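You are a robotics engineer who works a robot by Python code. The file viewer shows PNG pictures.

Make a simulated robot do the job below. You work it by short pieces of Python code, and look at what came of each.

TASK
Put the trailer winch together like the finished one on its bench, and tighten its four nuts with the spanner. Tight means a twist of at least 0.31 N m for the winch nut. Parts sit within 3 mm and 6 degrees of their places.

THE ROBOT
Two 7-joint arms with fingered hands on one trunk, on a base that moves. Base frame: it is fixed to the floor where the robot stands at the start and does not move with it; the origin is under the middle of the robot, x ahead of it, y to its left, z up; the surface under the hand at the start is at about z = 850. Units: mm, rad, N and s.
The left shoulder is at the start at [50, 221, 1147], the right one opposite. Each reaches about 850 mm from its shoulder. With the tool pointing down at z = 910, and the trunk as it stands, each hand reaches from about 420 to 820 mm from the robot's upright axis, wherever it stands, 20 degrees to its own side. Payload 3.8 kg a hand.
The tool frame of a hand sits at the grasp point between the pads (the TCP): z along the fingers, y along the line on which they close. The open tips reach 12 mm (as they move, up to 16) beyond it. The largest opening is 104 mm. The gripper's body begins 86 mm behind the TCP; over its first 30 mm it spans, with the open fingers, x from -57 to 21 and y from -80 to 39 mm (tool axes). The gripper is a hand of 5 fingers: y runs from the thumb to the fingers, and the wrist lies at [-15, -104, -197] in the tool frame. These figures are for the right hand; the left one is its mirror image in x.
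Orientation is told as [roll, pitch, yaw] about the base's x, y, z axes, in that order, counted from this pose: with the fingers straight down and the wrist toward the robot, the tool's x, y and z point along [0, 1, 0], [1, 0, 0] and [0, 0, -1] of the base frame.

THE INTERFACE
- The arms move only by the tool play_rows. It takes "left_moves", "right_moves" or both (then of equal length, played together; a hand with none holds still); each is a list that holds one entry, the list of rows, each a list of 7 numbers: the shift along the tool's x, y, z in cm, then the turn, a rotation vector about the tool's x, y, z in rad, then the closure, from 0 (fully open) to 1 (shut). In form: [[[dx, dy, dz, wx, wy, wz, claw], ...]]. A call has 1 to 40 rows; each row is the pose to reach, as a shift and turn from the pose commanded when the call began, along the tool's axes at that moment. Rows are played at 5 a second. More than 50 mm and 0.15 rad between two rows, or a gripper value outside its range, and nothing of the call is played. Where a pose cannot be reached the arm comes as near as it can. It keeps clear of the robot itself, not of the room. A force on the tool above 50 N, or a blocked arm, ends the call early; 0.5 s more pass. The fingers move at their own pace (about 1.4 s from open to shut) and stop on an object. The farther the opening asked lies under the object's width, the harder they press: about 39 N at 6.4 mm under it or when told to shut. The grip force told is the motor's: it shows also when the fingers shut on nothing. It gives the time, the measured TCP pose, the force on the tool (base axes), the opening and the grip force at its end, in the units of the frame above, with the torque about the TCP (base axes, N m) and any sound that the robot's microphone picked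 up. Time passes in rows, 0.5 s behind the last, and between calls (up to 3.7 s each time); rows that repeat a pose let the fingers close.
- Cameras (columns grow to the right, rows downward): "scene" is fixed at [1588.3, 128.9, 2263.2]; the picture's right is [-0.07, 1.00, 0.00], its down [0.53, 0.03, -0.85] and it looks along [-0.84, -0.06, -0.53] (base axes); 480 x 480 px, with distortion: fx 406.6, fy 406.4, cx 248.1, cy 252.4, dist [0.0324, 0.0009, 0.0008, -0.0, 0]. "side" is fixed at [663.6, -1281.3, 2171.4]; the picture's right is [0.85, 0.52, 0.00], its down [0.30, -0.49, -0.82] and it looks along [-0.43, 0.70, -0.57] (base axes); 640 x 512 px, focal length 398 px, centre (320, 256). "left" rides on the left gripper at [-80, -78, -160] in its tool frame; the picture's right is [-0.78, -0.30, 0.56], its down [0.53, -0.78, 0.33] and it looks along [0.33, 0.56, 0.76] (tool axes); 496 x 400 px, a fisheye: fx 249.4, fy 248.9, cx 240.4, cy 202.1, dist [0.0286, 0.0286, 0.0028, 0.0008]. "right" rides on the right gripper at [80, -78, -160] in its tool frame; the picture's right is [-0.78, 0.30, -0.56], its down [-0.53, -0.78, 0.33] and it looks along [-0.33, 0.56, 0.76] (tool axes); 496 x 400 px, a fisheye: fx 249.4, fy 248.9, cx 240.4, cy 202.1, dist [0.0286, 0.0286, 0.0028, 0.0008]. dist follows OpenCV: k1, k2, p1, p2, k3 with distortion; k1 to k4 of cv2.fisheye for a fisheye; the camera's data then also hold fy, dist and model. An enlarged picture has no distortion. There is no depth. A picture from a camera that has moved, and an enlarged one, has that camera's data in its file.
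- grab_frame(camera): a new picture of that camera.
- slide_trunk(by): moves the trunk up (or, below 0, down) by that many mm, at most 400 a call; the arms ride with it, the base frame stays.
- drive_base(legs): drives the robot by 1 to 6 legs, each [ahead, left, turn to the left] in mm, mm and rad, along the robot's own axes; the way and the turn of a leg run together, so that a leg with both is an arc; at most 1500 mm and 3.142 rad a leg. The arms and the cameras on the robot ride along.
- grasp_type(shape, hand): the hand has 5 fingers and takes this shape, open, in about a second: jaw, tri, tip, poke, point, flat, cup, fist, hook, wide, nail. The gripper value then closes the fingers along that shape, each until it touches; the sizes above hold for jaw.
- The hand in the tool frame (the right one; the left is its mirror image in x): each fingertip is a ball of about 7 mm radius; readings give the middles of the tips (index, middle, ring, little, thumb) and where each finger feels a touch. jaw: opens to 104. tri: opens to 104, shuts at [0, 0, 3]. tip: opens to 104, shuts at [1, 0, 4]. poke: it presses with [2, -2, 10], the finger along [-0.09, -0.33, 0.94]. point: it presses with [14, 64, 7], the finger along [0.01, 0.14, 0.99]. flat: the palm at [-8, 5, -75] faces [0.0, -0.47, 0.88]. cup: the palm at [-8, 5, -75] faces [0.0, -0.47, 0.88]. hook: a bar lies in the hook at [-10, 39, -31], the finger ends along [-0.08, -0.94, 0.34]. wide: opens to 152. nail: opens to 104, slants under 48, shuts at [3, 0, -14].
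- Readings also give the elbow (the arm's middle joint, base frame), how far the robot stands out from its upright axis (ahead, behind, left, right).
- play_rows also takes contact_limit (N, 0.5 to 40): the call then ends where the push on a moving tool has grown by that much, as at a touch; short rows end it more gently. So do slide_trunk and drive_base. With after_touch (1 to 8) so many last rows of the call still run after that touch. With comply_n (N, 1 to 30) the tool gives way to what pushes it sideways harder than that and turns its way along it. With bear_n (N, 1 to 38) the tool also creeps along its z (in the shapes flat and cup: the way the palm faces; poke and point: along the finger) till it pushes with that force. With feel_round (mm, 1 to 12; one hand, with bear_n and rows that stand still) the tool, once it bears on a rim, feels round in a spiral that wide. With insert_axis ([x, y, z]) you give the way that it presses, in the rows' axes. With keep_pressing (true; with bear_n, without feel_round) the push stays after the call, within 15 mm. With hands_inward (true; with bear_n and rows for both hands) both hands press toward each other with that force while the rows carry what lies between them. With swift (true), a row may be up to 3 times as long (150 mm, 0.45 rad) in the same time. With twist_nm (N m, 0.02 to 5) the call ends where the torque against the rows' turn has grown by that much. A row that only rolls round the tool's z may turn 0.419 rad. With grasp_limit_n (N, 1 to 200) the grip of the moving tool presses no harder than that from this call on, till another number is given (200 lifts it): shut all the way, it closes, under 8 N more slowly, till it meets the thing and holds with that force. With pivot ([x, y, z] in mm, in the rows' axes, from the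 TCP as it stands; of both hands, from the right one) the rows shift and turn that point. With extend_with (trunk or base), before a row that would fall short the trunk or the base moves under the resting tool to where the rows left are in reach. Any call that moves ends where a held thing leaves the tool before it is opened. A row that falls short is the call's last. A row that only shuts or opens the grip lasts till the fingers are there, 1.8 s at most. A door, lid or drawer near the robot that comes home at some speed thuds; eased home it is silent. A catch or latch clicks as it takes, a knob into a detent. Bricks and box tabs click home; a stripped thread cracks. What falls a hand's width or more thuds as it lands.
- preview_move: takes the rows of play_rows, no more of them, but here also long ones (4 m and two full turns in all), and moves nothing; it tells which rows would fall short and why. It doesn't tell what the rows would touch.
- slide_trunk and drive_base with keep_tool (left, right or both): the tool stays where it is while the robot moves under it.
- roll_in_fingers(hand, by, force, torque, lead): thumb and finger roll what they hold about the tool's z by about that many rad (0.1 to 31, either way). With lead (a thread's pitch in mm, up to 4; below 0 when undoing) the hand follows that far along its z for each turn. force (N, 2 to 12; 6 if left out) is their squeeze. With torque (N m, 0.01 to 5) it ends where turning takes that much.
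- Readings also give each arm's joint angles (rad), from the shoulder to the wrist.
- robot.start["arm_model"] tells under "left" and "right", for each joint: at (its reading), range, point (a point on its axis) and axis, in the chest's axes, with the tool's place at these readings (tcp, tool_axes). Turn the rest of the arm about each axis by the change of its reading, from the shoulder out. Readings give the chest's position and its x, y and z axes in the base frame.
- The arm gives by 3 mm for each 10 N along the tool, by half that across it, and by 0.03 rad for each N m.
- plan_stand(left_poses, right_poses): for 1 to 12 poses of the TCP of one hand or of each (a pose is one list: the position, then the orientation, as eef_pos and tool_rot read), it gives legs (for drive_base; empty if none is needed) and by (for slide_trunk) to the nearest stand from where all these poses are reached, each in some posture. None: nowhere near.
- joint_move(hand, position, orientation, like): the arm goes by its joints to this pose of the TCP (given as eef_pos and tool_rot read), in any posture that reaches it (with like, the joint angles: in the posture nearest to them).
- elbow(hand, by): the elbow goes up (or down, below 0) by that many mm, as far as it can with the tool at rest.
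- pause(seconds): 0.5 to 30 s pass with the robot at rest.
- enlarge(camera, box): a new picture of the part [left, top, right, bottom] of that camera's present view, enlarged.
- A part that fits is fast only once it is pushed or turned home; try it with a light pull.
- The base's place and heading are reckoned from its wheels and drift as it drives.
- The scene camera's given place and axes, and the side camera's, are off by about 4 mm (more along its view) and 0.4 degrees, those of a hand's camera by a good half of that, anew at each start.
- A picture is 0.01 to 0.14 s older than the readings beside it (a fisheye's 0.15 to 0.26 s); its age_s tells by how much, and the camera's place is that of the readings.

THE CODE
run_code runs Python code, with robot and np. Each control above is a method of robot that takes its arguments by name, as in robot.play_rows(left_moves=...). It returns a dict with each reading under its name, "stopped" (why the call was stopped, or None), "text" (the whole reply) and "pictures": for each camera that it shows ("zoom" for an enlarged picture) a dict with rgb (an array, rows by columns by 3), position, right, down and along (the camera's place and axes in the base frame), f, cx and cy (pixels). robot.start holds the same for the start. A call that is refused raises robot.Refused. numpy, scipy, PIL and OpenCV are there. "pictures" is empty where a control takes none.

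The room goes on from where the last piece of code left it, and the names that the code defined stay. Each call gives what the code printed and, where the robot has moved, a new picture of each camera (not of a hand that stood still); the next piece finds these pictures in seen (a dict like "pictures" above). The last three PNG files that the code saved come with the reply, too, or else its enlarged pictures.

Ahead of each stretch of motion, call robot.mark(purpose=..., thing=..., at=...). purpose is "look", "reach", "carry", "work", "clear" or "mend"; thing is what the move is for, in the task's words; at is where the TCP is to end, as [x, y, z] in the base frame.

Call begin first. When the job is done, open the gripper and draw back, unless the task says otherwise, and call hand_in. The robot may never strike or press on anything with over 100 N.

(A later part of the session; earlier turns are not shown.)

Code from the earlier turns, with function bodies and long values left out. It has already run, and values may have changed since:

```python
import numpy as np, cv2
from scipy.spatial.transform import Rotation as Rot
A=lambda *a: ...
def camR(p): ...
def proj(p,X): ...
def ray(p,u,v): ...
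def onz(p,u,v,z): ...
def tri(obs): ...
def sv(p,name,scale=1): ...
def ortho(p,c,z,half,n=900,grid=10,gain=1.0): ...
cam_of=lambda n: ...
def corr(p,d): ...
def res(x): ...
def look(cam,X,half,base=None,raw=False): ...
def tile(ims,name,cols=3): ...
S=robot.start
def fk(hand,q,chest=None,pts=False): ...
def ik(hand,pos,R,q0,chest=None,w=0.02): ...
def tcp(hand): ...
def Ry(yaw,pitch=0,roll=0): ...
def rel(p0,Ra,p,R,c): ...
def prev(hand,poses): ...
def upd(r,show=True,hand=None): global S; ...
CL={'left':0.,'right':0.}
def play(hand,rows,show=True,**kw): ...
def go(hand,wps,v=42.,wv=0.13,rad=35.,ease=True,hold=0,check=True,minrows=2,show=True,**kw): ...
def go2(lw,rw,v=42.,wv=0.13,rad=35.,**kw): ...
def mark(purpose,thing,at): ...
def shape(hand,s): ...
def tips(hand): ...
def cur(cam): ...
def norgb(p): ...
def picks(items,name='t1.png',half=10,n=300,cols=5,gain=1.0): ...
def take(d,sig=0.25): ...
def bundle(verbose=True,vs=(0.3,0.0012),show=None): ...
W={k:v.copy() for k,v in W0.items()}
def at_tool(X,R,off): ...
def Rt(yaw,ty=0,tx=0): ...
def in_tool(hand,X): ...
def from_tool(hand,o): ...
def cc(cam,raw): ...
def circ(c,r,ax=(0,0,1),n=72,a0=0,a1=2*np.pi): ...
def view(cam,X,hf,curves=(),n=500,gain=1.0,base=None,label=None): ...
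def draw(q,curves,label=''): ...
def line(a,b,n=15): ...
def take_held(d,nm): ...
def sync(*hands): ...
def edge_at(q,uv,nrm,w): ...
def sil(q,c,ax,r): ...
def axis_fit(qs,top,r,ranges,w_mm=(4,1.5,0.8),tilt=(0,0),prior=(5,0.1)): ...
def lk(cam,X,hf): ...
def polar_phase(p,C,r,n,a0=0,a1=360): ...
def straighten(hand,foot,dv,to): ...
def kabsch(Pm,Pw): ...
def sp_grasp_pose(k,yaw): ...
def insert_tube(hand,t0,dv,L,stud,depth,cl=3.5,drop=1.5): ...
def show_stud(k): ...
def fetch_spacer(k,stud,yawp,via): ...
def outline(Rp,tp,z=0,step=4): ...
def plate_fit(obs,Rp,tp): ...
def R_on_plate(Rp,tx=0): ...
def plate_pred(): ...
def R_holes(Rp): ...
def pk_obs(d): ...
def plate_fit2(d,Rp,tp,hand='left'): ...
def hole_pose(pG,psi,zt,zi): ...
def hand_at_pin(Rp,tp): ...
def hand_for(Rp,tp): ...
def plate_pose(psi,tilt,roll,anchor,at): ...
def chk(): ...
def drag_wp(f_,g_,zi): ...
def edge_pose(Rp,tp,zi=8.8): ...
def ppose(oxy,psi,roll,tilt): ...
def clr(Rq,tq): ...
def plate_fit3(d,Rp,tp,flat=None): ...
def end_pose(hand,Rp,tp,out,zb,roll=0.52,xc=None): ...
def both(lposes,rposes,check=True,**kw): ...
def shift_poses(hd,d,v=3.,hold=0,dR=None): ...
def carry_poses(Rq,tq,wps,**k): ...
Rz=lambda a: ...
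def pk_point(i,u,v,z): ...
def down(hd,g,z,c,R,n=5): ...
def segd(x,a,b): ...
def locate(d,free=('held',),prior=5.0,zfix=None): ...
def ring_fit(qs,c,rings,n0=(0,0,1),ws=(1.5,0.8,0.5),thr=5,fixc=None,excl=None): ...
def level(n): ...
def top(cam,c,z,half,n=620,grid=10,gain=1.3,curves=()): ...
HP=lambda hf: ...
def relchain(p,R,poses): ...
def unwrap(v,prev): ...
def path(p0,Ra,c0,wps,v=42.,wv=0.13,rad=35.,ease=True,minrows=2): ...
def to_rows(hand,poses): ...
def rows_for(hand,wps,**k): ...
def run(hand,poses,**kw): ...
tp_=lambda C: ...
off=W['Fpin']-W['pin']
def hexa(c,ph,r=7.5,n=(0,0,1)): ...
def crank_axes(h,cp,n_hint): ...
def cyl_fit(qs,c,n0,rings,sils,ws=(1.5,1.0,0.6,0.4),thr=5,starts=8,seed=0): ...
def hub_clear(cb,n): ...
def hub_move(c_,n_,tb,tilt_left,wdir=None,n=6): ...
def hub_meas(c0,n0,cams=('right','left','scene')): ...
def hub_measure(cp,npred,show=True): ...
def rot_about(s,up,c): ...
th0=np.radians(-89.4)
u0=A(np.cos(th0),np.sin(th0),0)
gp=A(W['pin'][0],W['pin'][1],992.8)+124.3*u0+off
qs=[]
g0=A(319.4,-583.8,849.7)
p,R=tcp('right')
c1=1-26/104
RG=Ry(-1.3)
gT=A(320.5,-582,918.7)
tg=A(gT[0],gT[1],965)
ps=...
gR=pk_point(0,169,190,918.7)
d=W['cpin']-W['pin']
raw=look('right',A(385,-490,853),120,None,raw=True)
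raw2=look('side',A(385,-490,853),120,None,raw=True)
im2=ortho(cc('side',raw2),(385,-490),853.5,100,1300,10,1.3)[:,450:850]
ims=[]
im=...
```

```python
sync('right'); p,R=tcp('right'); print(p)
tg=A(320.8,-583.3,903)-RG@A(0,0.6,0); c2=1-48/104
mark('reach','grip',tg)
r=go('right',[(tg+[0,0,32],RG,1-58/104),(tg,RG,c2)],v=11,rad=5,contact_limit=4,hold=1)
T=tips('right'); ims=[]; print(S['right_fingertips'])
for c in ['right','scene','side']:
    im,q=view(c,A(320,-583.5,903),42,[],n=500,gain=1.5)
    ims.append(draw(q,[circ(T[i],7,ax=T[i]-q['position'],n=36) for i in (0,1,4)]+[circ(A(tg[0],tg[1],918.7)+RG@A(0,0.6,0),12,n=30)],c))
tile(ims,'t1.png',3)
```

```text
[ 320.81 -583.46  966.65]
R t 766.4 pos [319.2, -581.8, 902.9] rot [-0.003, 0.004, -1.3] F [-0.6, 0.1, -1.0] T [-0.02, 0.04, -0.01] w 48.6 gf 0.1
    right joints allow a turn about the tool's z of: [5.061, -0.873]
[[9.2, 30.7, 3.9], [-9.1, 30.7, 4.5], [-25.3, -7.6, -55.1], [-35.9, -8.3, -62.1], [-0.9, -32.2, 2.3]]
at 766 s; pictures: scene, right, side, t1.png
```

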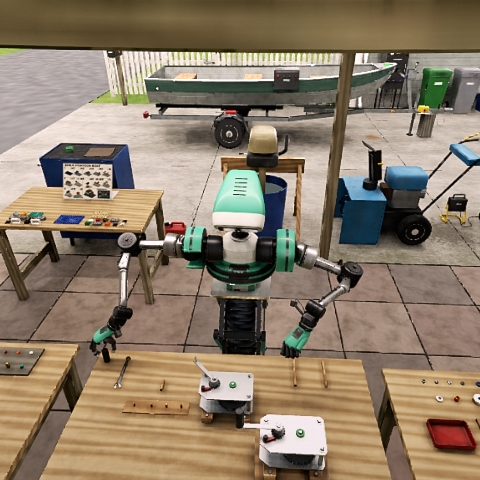

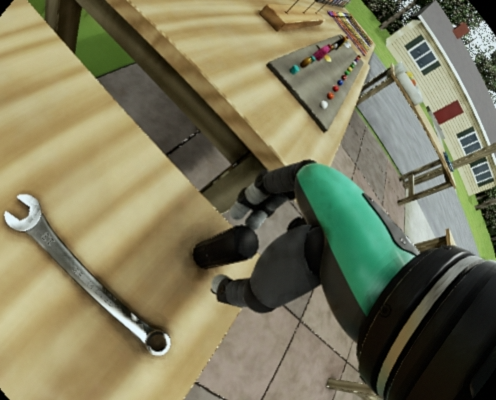

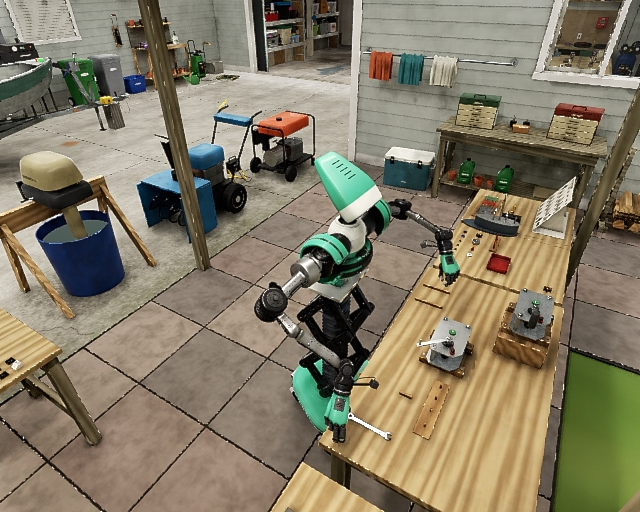

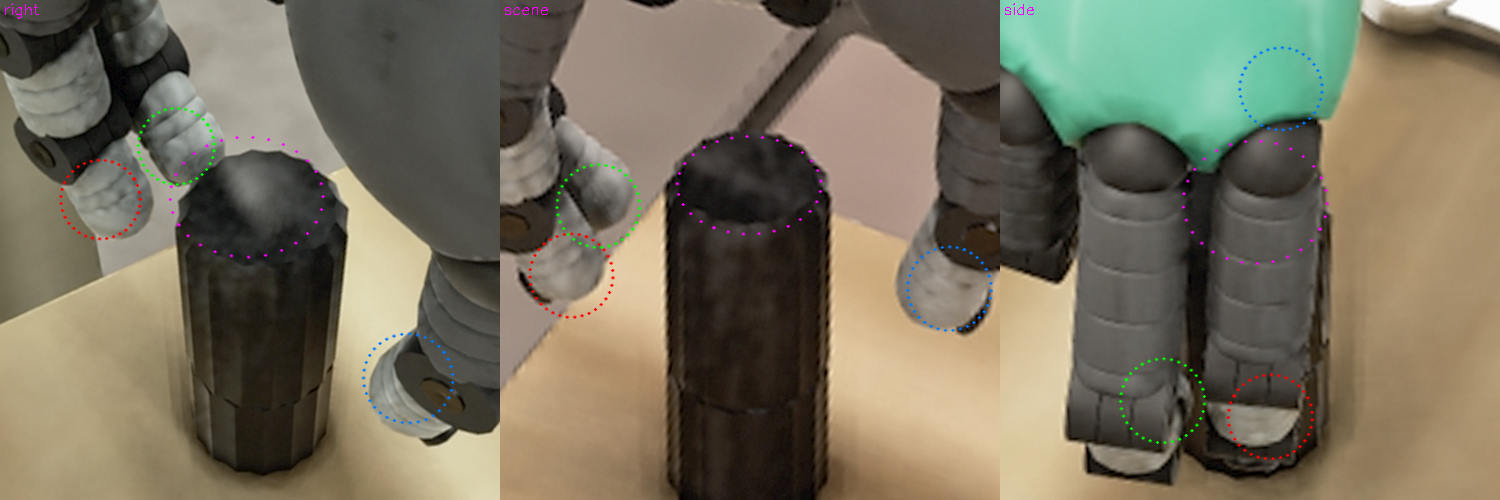

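```python
mark('reach','grip',tcp('right')[0])
r=play('right',[[0.1,-0.14,0,0,0,0,1-36/104],[0.1,-0.14,0,0,0,0,1-28/104],[0.1,-0.14,0,0,0,0,1.0],[0.1,-0.14,0,0,0,0,1.0]],grasp_limit_n=14)
print(S['right_fingertips'])
pg,Rg=tcp('right')
mark('carry','grip',pg+[0,0,30])
r=go('right',[(pg+[0,0,30],None,None)],v=12,hold=1); print(S['right_fingertips'])
p2,R2=tcp('right'); g1=A(319.4,-583.8,918.7)+p2-pg
GR=([(12.2,0,'far'),(13.6,68.3,'near')],[(13.6,4,66)])
qs=[view(c,g1-[0,0,34],50,[],n=520,gain=1.5)[1] for c in ['right','scene']]
gc,gn,ims=cyl_fit(qs,g1,A(0,0,1),*GR,starts=3,ws=(3,1.5,0.8,0.5)); tile(ims,'t1.png',2)
oG=R2.T@(gc-p2); print(oG)
```

```text
R t 768.4 pos [319.9, -580.7, 903.5] rot [-0.003, 0.004, -1.3] F [0.0, 0.8, -0.2] T [0.02, -0.01, 0.02] w 24.2 gf 13.7
    left_mean force: [-0.11, 0.11, -0.14] | right_mean force: [-0.19, 0.2, -0.2] | right_touch: [[6.9, 14.5, 4.3], [-7.0, 14.5, 2.5], -, -, [-0.3, -11.4, 2.4]] | right joints allow a turn about the tool's z of: [4.887, -0.873]
[[8.9, 18.4, 3.6], [-9.2, 18.3, 3.7], [-25.3, -5.6, -62.3], [-37.0, -7.6, -68.4], [-0.1, -17.8, 1.2]]
R t 769.8 pos [318.7, -579.3, 932.8] rot [-0.003, 0.004, -1.3] F [0.2, 0.3, -0.6] T [0.01, -0.02, 0.0] w 24.0 gf 14.0
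    right_touch: [[7.4, 14.1, 3.8], [-7.1, 13.0, 3.6], -, -, [0.7, -11.6, 2.0]] | right joints allow a turn about the tool's z of: [4.887, -0.873]
[[8.9, 18.4, 3.6], [-9.2, 18.3, 3.7], [-25.2, -4.5, -64.9], [-37.5, -5.9, -70.5], [0.9, -16.5, 2.0]]
centre [ 320.24 -582.06  949.44] axis [0.027, 0.016, 1.0] score 0.41
[  0.7    3.01 -16.65]
at 770 s; pictures: scene, right, side, t1.png
```

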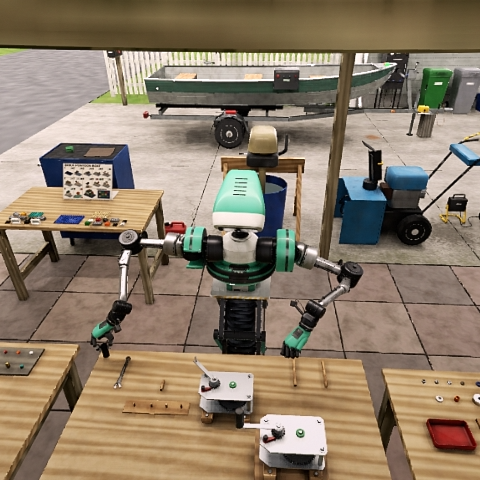

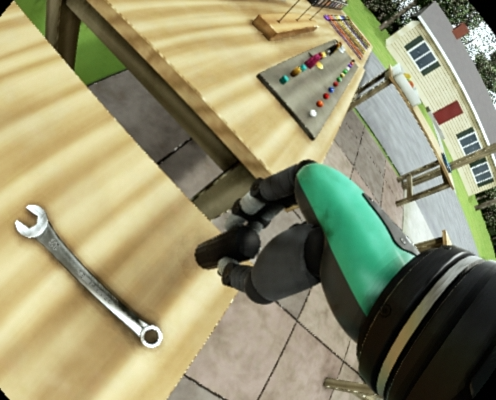

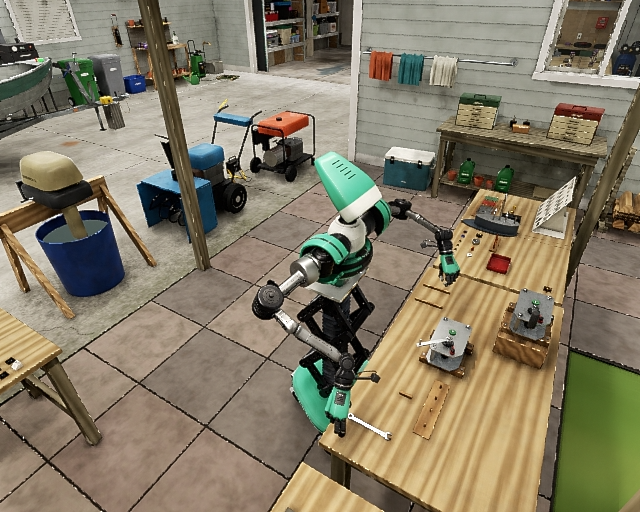

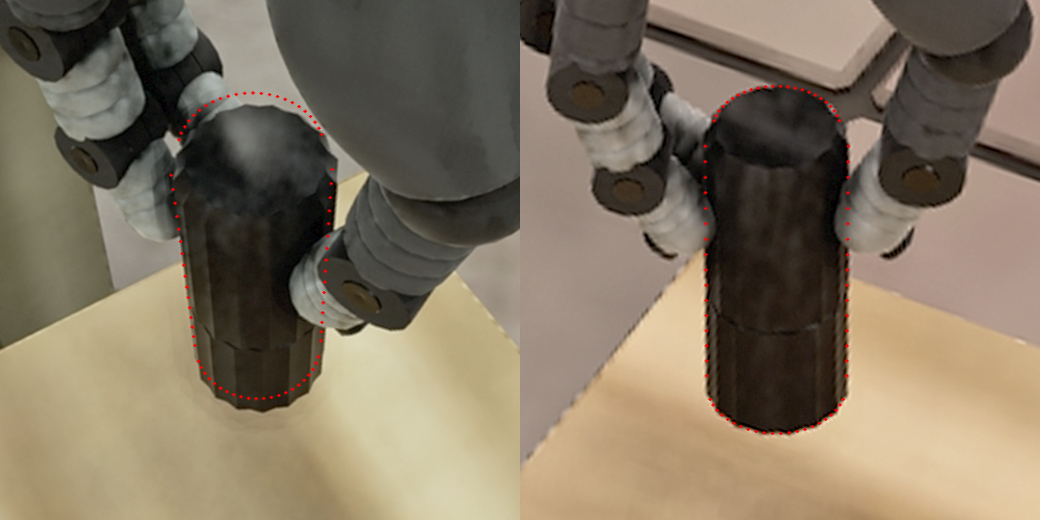

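```python
p,R=tcp('right'); oG=A(0.3,1.5,-16.0)
Rn=Ry(-0.95); tg=W['cpin']+[0,0,69+6]-Rn@oG
mark('carry','grip',tg)
r=go('right',[(A(335,-540,1040),R,None),(tg+[-6,-25,30],Rn,None),(tg+[0,0,14],Rn,None),(tg,Rn,None)],v=36,rad=[70,22,6],hold=1)
p2,R2=tcp('right'); g1=p2+R2@oG; print(S['right_fingertips'])
qs=[view(c,g1-[0,0,50],62,[],n=640,gain=1.5)[1] for c in ['right','scene','side']]
gc,gn,ims=cyl_fit(qs[1:],g1,A(0,0,1),[(13.6,68.3,'near')],[(13.6,30,66)],starts=3,ws=(3,1.5,0.8,0.5))
pc,pn,ims2=cyl_fit(qs[1:],W['cpin'],A(0,0,1),[],[(3.8,10,26)],starts=3,ws=(2,1,0.5))
tile([draw(qs[0],[circ(gc-69*gn,13.6),circ(W['cpin']-[0,0,27.5],3.8,n=24)])]+ims+[qs[0]['rgb']]+ims2,'t1.png',3)
print('grip bottom',gc-69*gn,'pin',W['cpin'])
```

```text
R t 773.6 pos [431.4, -149.1, 1075.0] rot [-0.003, 0.005, -0.954] F [-0.2, -0.1, 0.2] T [-0.01, -0.01, 0.03] w 23.9 gf 14.1
    right_touch: [[7.2, 13.8, 3.8], [-7.5, 12.2, 3.0], -, -, [1.1, -12.3, 1.5]] | right joints allow a turn about the tool's z of: [4.363, -1.745]
[[8.9, 18.4, 3.6], [-9.2, 18.3, 3.7], [-25.2, -4.5, -64.9], [-37.5, -5.9, -70.5], [0.9, -16.5, 2.0]]
centre [ 432.32 -151.22 1093.  ] axis [0.013, 0.012, 1.0] score 0.52
centre [ 429.27 -151.9  1018.53] axis [-0.02, -0.012, 1.0] score 0.76
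grip bottom [ 431.45 -152.05 1024.01] pin [ 429.35 -151.83 1018.54]
at 774 s; pictures: scene, right, side, t1.png
```

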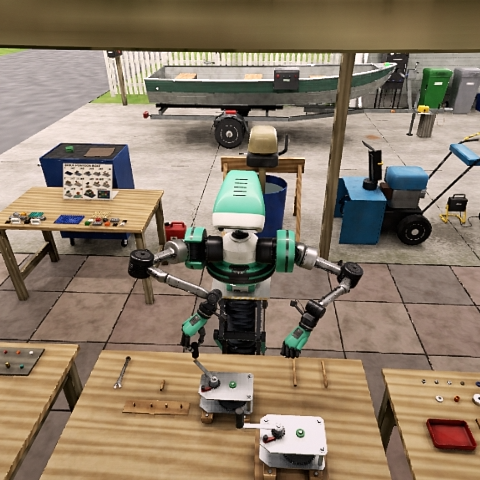

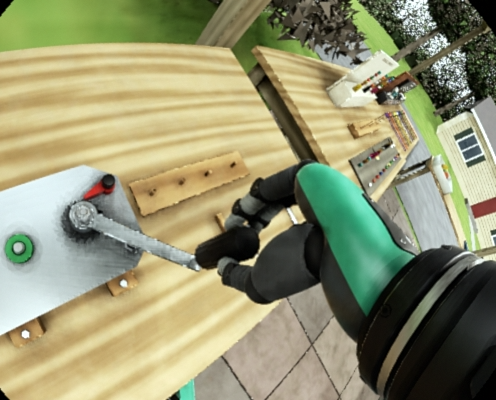

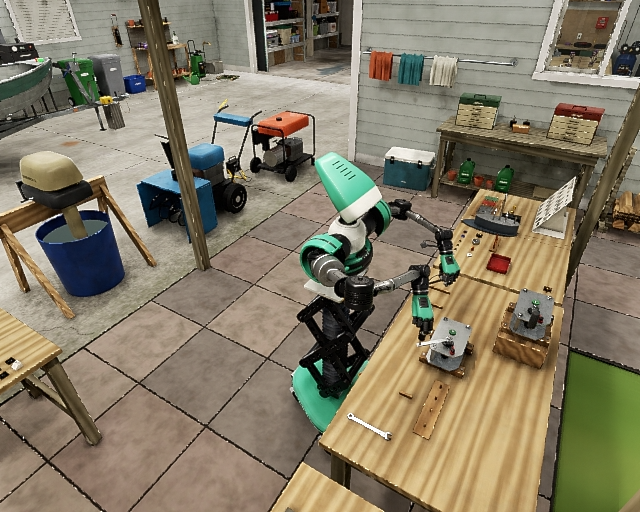

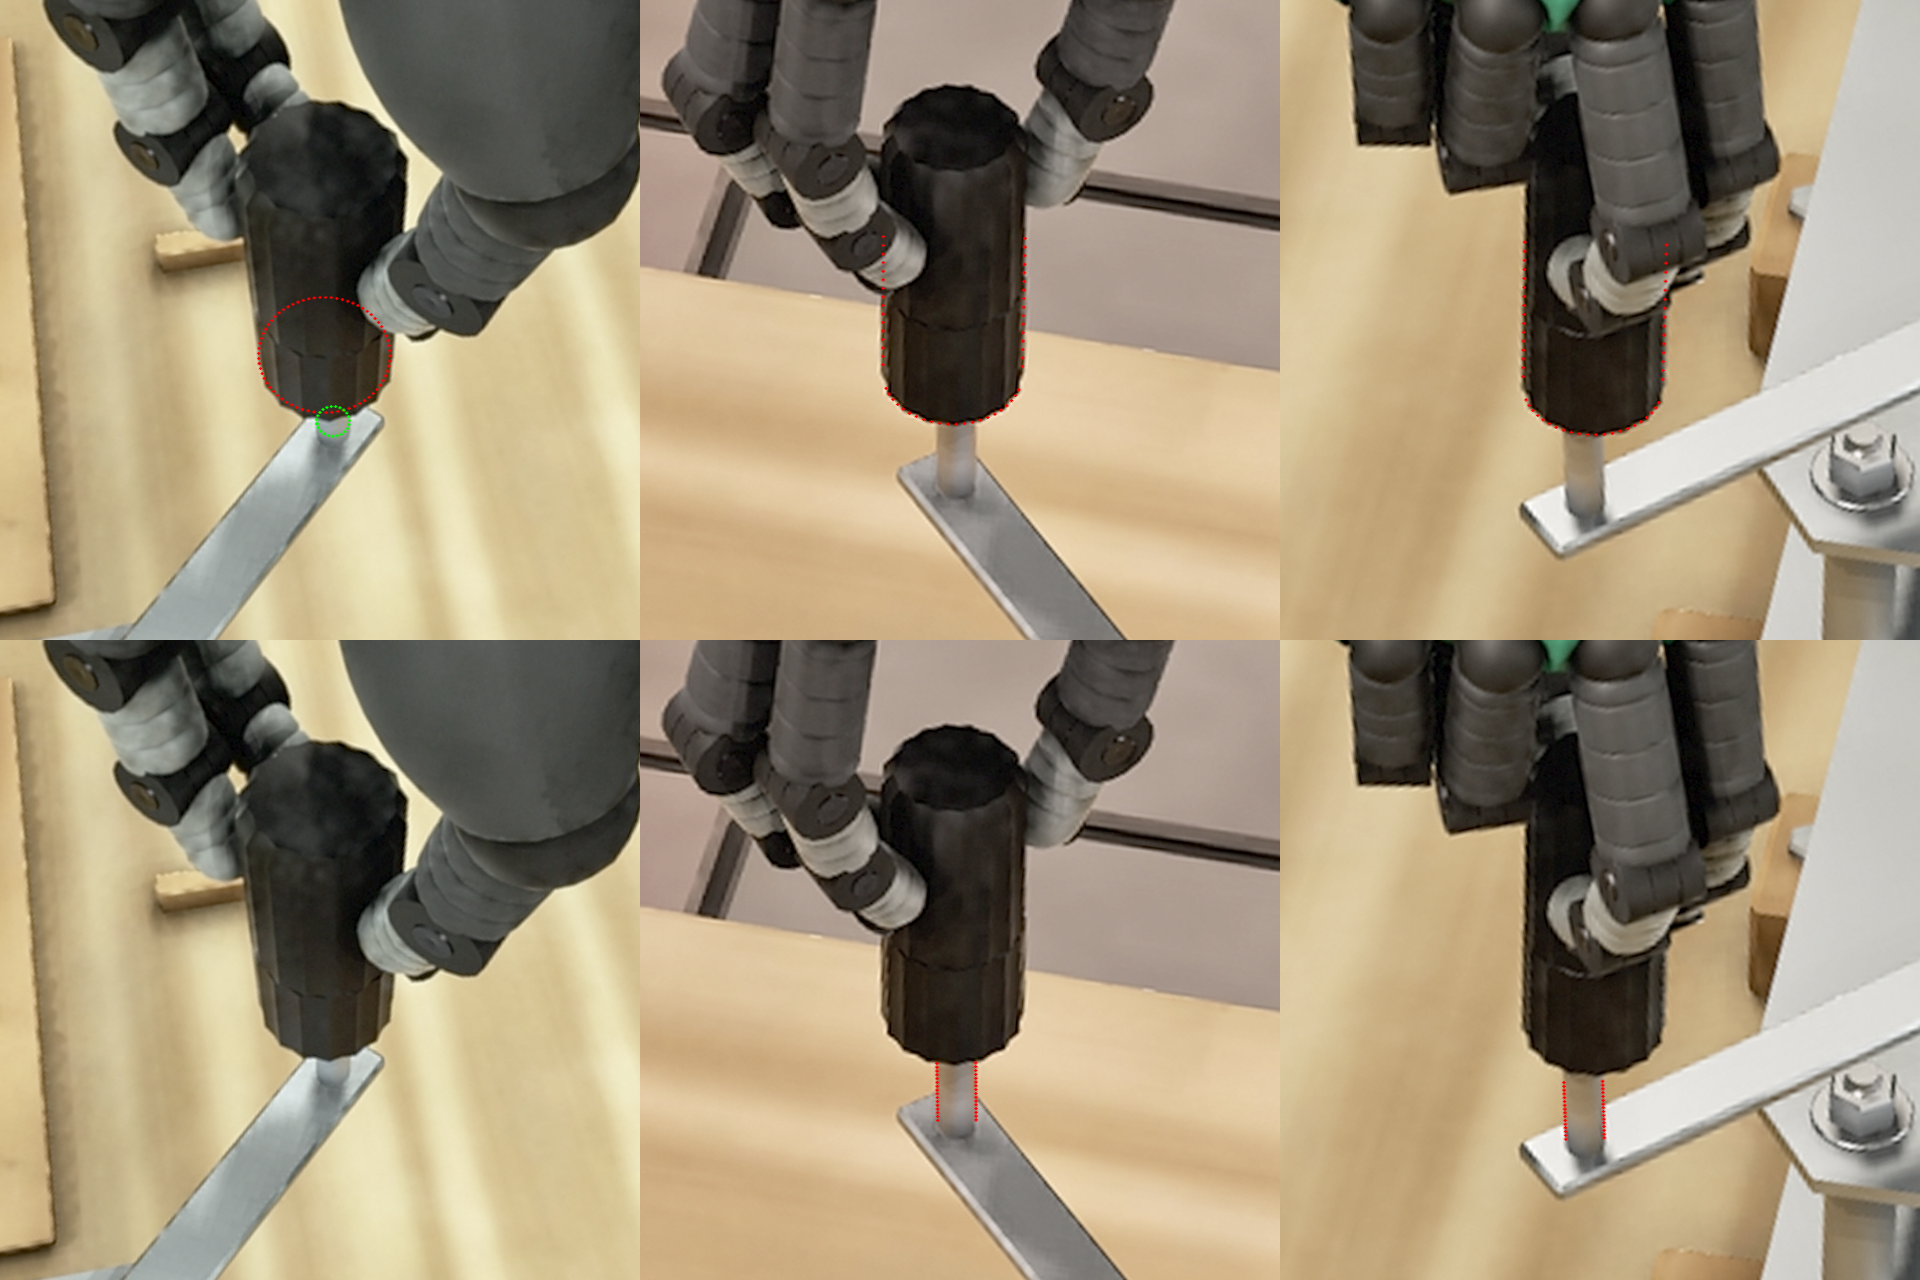

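```python
p,R=tcp('right'); gb=gc-69*gn; nt=A(-0.018,-0.013,1); nt/=np.linalg.norm(nt)
axv=np.cross(gn,nt); L=Rot.from_rotvec(axv).as_matrix(); tb=A(429.3,-151.87,1018.5)+4.0*nt
p1=tb+L@(p-gb); R1=L@R; print(p1-p)
mark('carry','grip',p1-16*nt)
r=go('right',[(p1,R1,None),(p1-16*nt,R1,None)],v=2.6,wv=0.02,rad=1,contact_limit=2.5); print(S['right_fingertips'])
p2,R2=tcp('right'); print(p2-p1); g1=tb+69*nt+[0,0,(p2-p1)[2]]
qs=[view(c,g1-[0,0,50],50,[],n=520,gain=1.5)[1] for c in ['right','scene','side']]
gc,gn,ims=cyl_fit(qs[1:],g1,nt,[(13.6,68.3,'near')],[(13.6,30,66)],starts=3,ws=(3,1.5,0.8,0.5))
tile([qs[0]['rgb']]+ims,'t1.png',3); print('grip bottom',gc-69*gn)
```

```text
[-3.78 -1.15 -1.48]
R t 775.9 pos [428.8, -151.7, 1058.7] rot [0.032, 0.003, -0.953] F [0.2, -0.4, -1.7] T [-0.01, 0.02, 0.0] w 22.4 gf 13.8
    right_touch: [[6.9, 13.4, 3.6], [-6.9, 13.3, 2.2], -, -, [0.8, -12.4, 2.6]] | right joints allow a turn about the tool's z of: [4.363, -1.745]
[[7.6, 18.5, 3.9], [-9.2, 18.3, 3.7], [-25.2, -4.3, -65.6], [-37.5, -5.4, -70.8], [1.3, -18.2, 2.8]]
[  1.18  -1.45 -14.82]
centre [ 427.26 -152.63 1075.1 ] axis [-0.038, 0.008, 0.999] score 0.43
grip bottom [ 429.91 -153.22 1006.15]
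at 776 s; pictures: scene, right, side, t1.png
```

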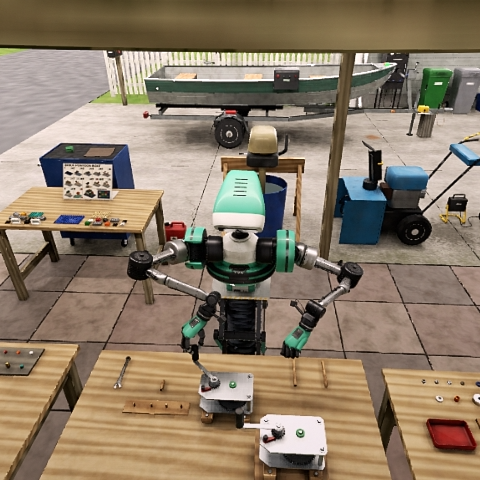

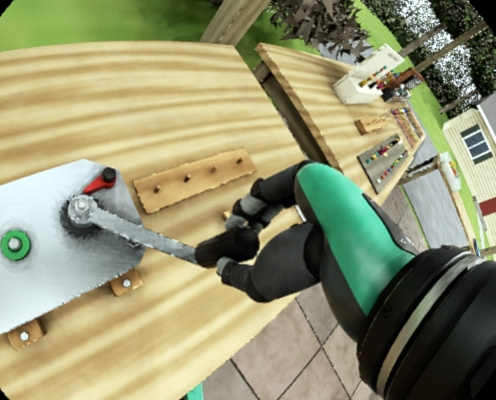

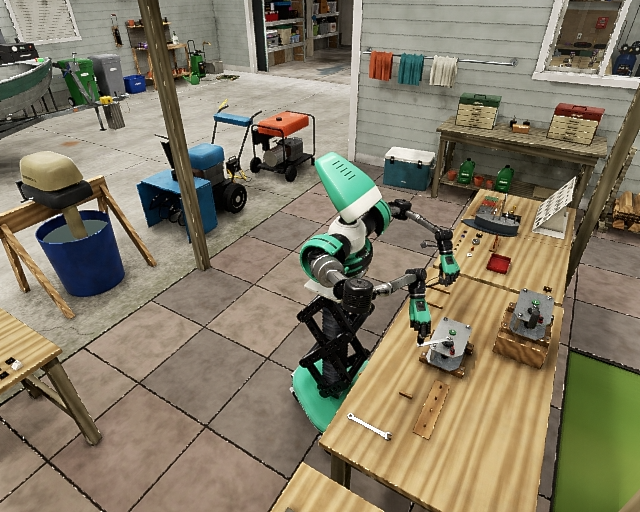

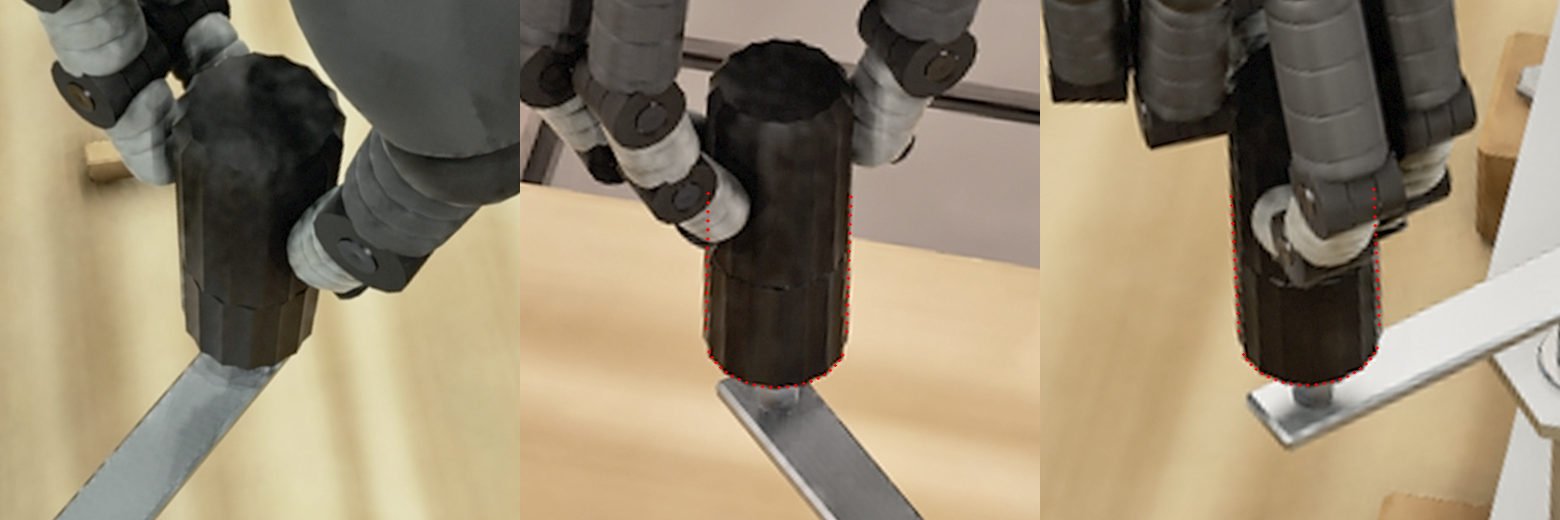

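```python
p,R=tcp('right')
mark('work','grip',p-16*nt)
r=go('right',[(p-19*nt,R,None)],v=2.6,contact_limit=7); print(S['right_fingertips'])
p2,R2=tcp('right'); print(p2-p); g1=gc+[0,0,(p2-p)[2]]
qs=[view(c,g1-[0,0,50],50,[],n=520,gain=1.5)[1] for c in ['right','scene','side']]
gc,gn,ims=cyl_fit(qs[1:],g1,nt,[(13.6,68.3,'near')],[(13.6,30,66)],starts=3,ws=(3,1.5,0.8,0.5))
tile([qs[0]['rgb']]+ims,'t1.png',3); print('grip bottom',gc-69*gn)
```

```text
R t 778.4 pos [427.5, -152.9, 1041.5] rot [0.034, 0.003, -0.953] F [-0.2, -0.4, 3.9] T [0.0, 0.0, -0.01] w 21.7 gf 14.0
    right_touch: [[6.9, 14.1, 4.7], [-7.4, 13.7, 3.0], -, -, [0.2, -12.3, 3.7]] | right joints allow a turn about the tool's z of: [4.189, -1.745] | heard: snap
[[7.6, 18.5, 3.9], [-10.2, 18.6, 2.9], [-25.2, -4.3, -65.6], [-37.5, -5.4, -70.8], [0.7, -16.8, 3.0]]
[ -1.3  -1.2 -17.2]
centre [ 426.28 -153.87 1057.41] axis [-0.048, -0.022, 0.999] score 0.47
grip bottom [ 429.59 -152.36  988.51]
at 779 s; pictures: scene, right, side, t1.png
```

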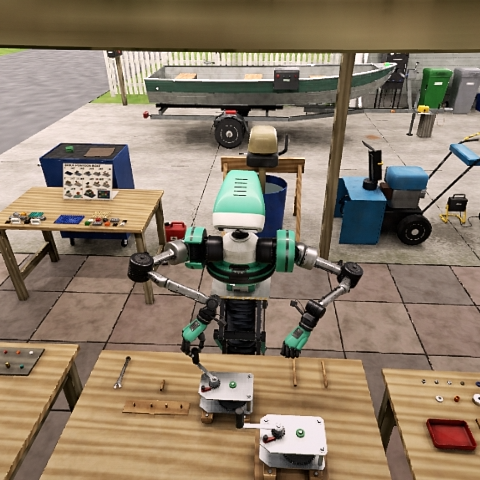

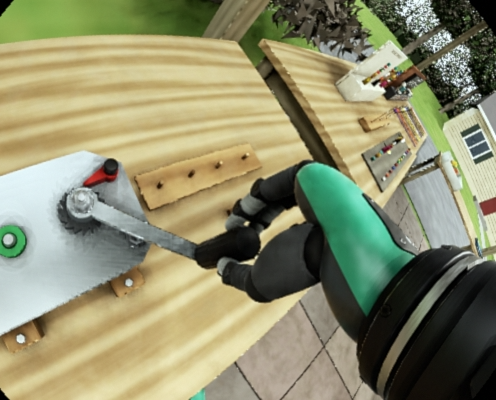

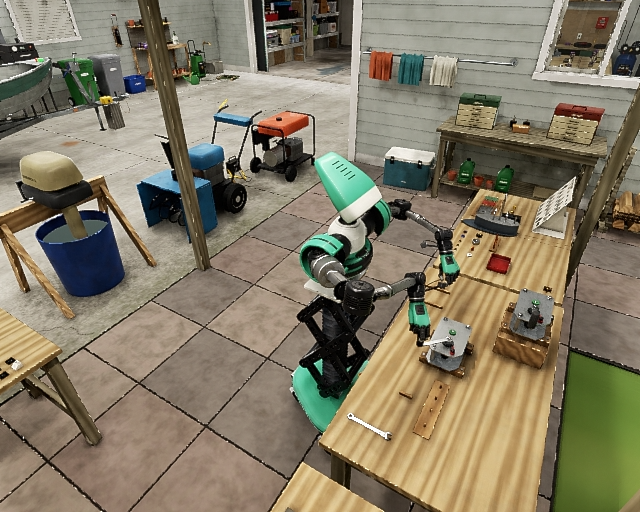

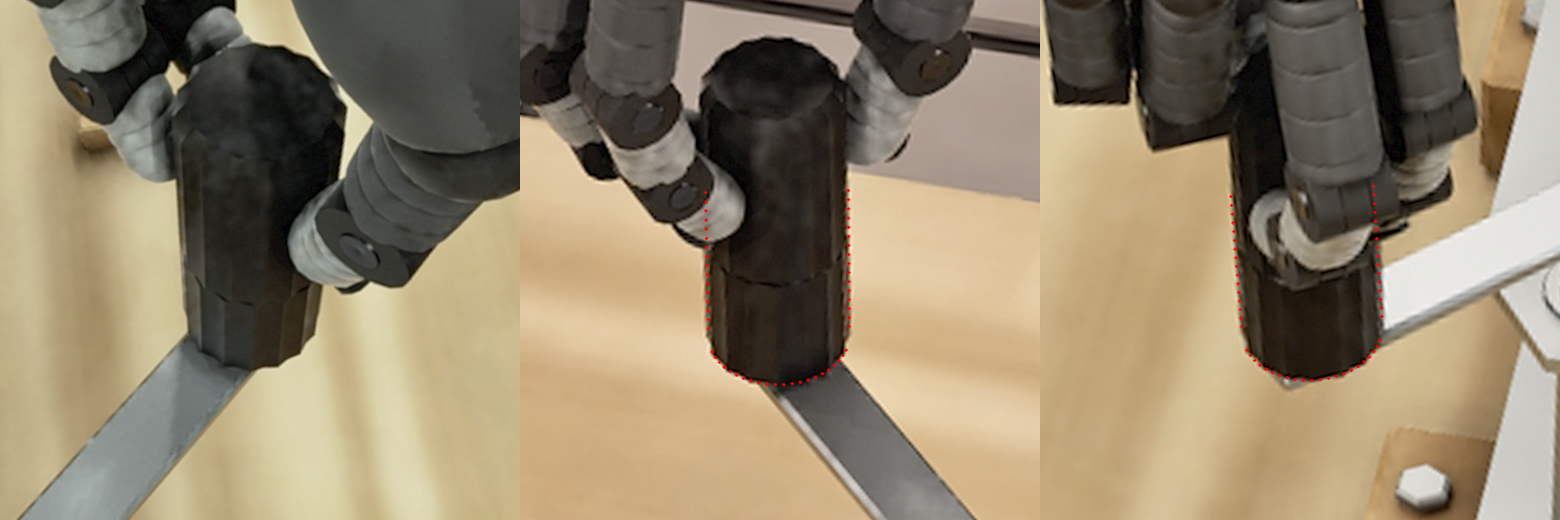

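```python
p,R=tcp('right'); P=A(W['pin'][0],W['pin'][1],0)
gb=gc-69*gn; a0=np.arctan2(gb[1]-P[1],gb[0]-P[0]); da=np.radians(-89.4)-a0; print(np.degrees(a0),np.degrees(da))
L0=Rot.from_rotvec(np.cross(gn,nt)).as_matrix(); p0=gb+[0,0,3.0]+L0@(p-gb); R0_=L0@R
ps=[(p0,R0_,1.0)]
for s in (1-np.cos(np.linspace(0,np.pi,15)[1:]))/2:
    L=Rot.from_rotvec([0,0,da*s]).as_matrix(); ps.append((P+L@(p0-P),L@R0_,1.0))
mark('work','crank',ps[-1][0])
r=run('right',ps,contact_limit=8); print(S['right_fingertips'])
p2,R2=tcp('right'); g1=p2+R2@R.T@(gc-p)
qs=[view(c,g1-[0,0,50],50,[],n=520,gain=1.5)[1] for c in ['right','scene','side']]
gc,gn,ims=cyl_fit(qs[1:],g1,A(0,-0.02,1),[(13.6,68.3,'near')],[(13.6,30,66)],starts=3,ws=(3,1.5,0.8,0.5))
gb=gc-69*gn; print('grip bottom',gb,np.degrees(np.arctan2(gb[1]-P[1],gb[0]-P[0])))
im=top('right',(525,-80),974,50,n=520)
tile([im]+ims,'t1.png',3)
```

```text
-135.68995344937395 46.28995344937395
R t 783.5 pos [521.1, -189.3, 1043.9] rot [0.001, 0.006, -0.145] F [-0.1, -1.1, 0.2] T [-0.01, 0.01, -0.02] w 21.7 gf 13.8
    right_touch: [[6.1, 13.8, 3.7], [-8.0, 13.2, 4.5], -, -, [0.0, -11.7, 3.1]] | right joints allow a turn about the tool's z of: [5.411, -0.698]
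[[7.6, 18.5, 3.9], [-10.5, 18.6, 4.7], [-25.2, -4.3, -65.6], [-37.5, -5.4, -70.8], [0.1, -17.6, 2.6]]
centre [ 521.04 -190.29 1059.46] axis [0.004, -0.016, 1.0] score 0.49
grip bottom [ 520.79 -189.18  990.47] -89.06007084953214
at 784 s; pictures: scene, right, side, t1.png
```

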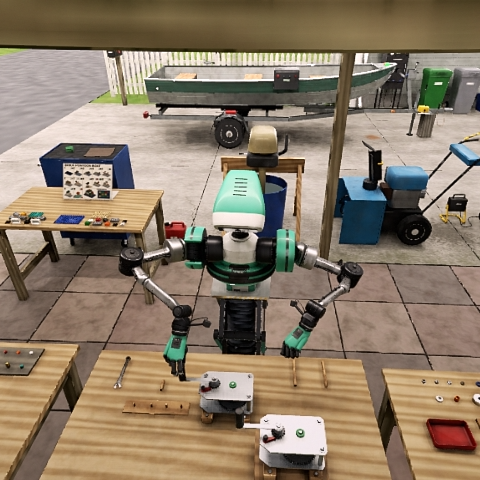

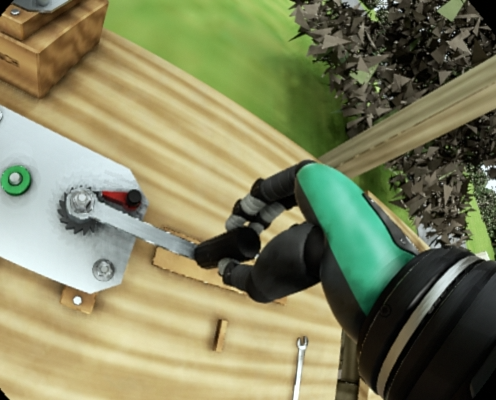

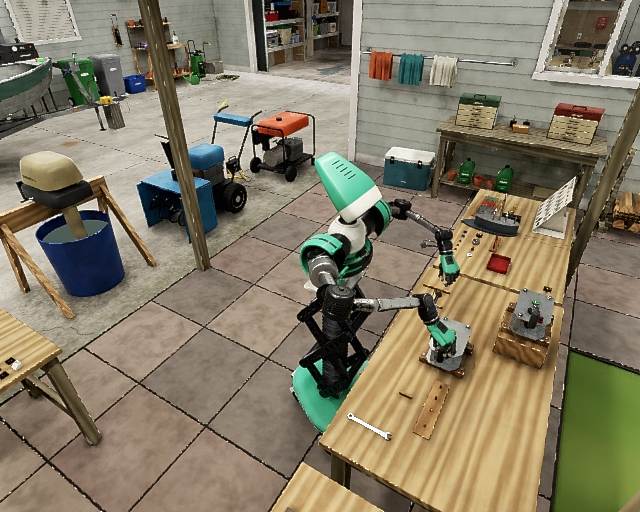

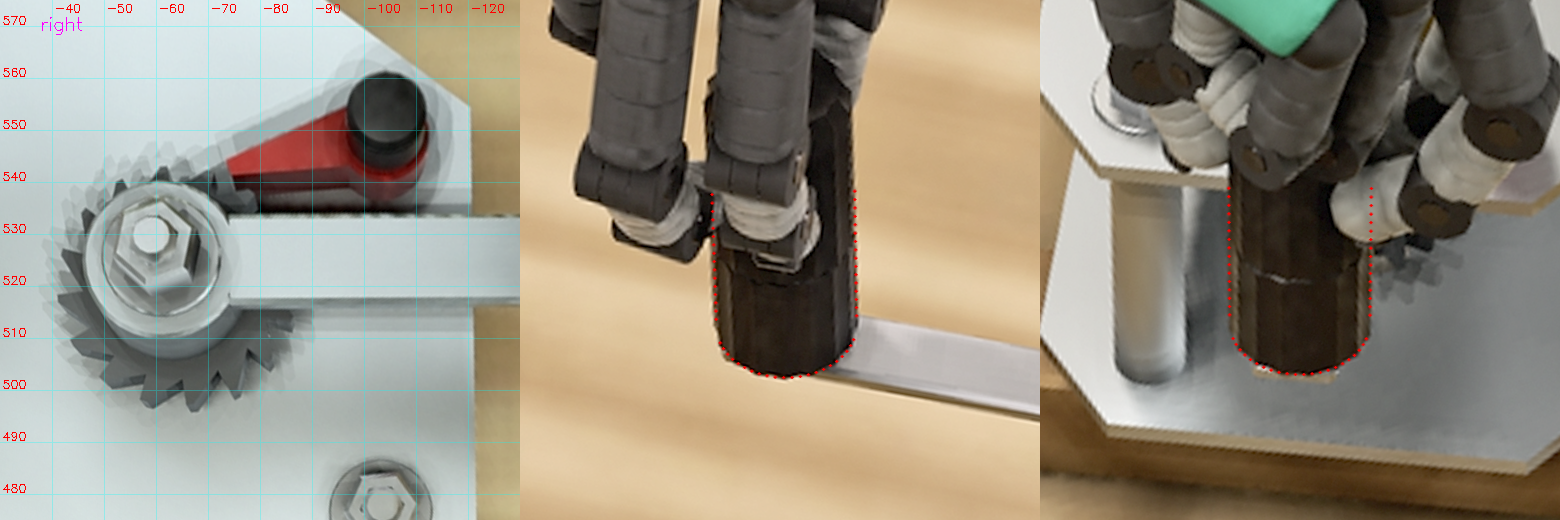

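```python
import inspect
NUT={'sNL':A(469.41,69.99,971.1),'sFL':A(565.45,70.9,971.1),'sNR':A(477.21,-104.95,971.1),'pin':A(518.76,-65.32,1003.2)}
ims=[]
for k,cams in [('sNR',['right','scene']),('pin',['right','scene']),('sNL',['left','scene']),('sFL',['left','scene'])]:
    for c in cams:
        ims.append(top(c,NUT[k][:2],NUT[k][2]-0.6,13,n=400,grid=0,gain=1.2))
tile(ims,'t1.png',4)
```

```text
at 784 s; pictures: t1.png
```

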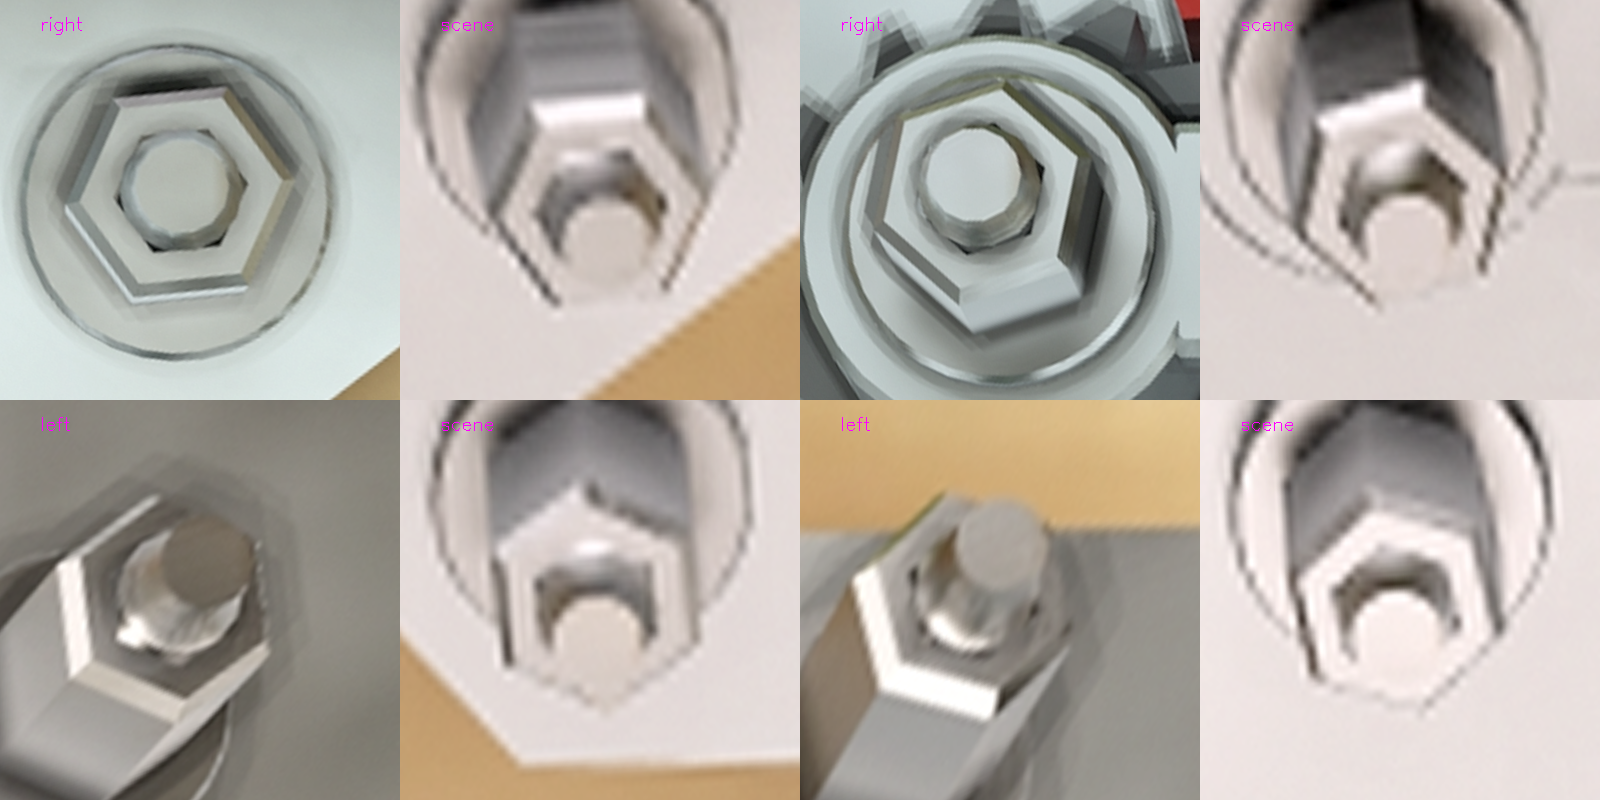

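```python
PH={'sNR':36.9,'pin':49.7,'sNL':6.5,'sFL':13.5}
p,R=tcp('right'); c1=1-42/104; CL['right']=c1
RS=Ry(-1.56); tg=A(383.5,-490.5,900)
mark('clear','grip',p+[0,0,45])
ps=[(p,R,c1)]+path(p,R,c1,[(p+[0,0,55],R,c1),(A(440,-400,1060),Ry(-1.0),c1),(tg+[0,0,50],RS,c1),(tg,RS,c1)],v=42,rad=[18,80,30])
mark('reach','spanner',tg)
r=run('right',ps)
shape('right','nail')
sync('right')
raw=look('right',A(385,-490,853),120,None,raw=True)
ims=[top('right',(x,-490),853.5,32,n=520,gain=1.2) for x in (318,386,450)]
tile(ims,'t1.png',3)
```

```text
R t 788.2 pos [382.4, -489.8, 898.1] rot [-0.008, 0.005, -1.562] F [0.6, 0.5, 0.7] T [0.04, -0.02, 0.07] w 42.1 gf 0.0
    right joints allow a turn about the tool's z of: [4.363, -1.396]
right nail [[0.5, 56.2, 3.1], [-9.0, -3.3, -45.8], [-25.1, -6.8, -56.1], [-35.7, -7.3, -62.4], [0.5, -58.9, 1.7]] 95.0
at 790 s; pictures: scene, right, side, t1.png
```

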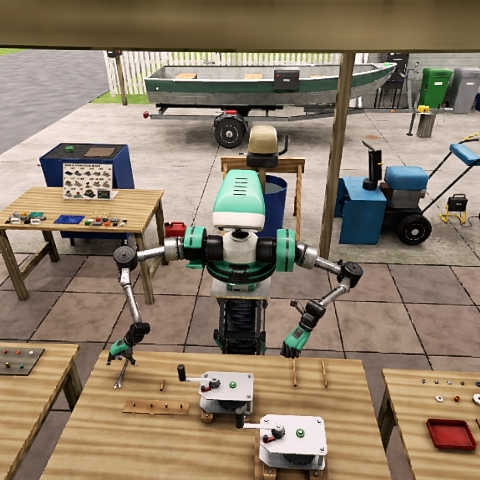

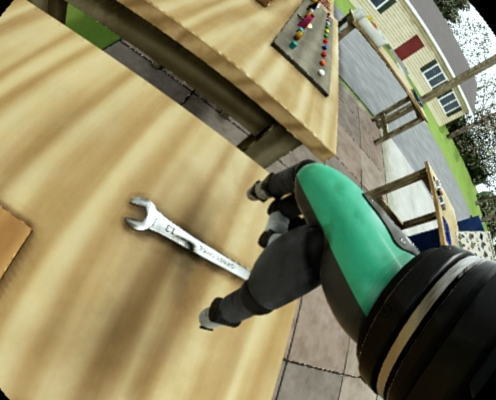

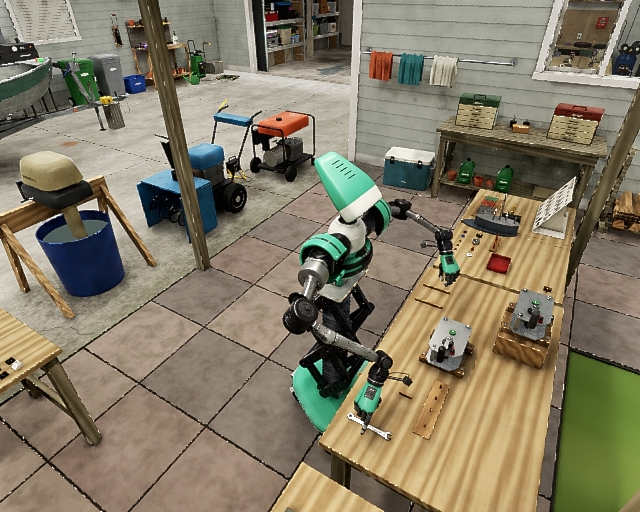

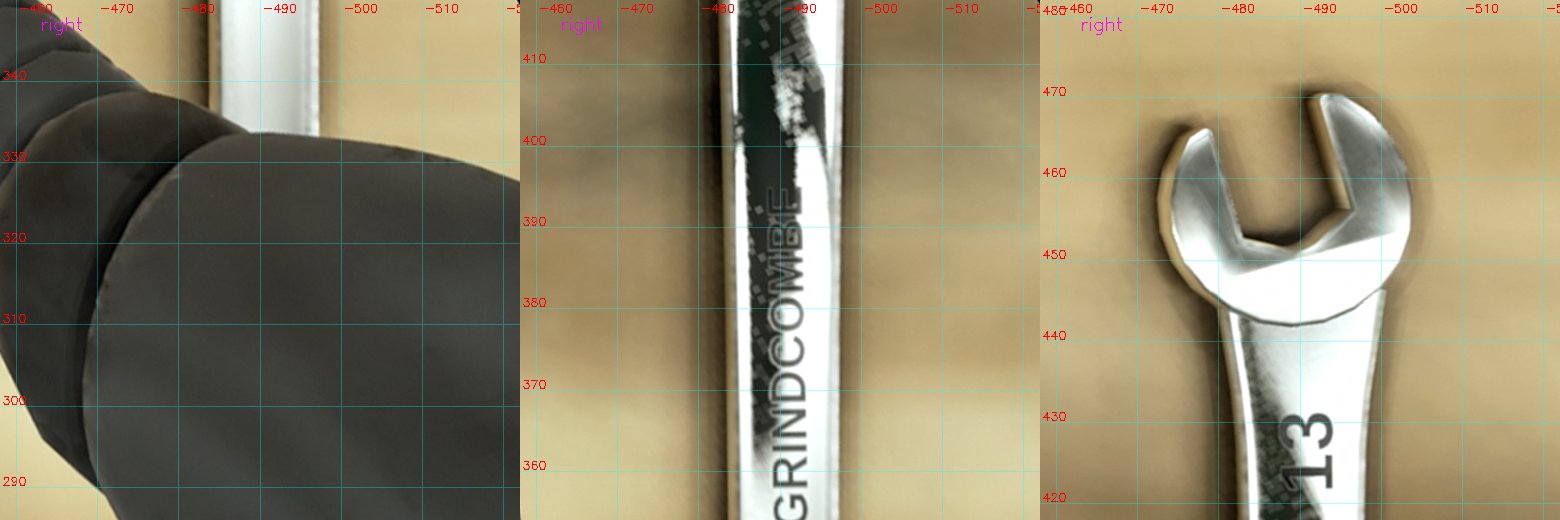

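```python
qs={}; ims=[]
for c in ['right','side','scene']:
    im,q=view(c,A(452,-489,853),24,[],n=520,gain=1.3); qs[c]=q; ims.append(im)
qs2={}
for c in ['right','side','scene']:
    im,q=view(c,A(395,-490.5,853),14,[line([385,-497,849.7],[405,-497,849.7],5),line([385,-497,853.7],[405,-497,853.7],5),line([385,-484,849.7],[405,-484,849.7],5),line([385,-484,853.7],[405,-484,853.7],5)],n=520,gain=1.3); qs2[c]=q; ims.append(im)
tile(ims,'t1.png',3)
```

```text
at 793 s; pictures: t1.png
```

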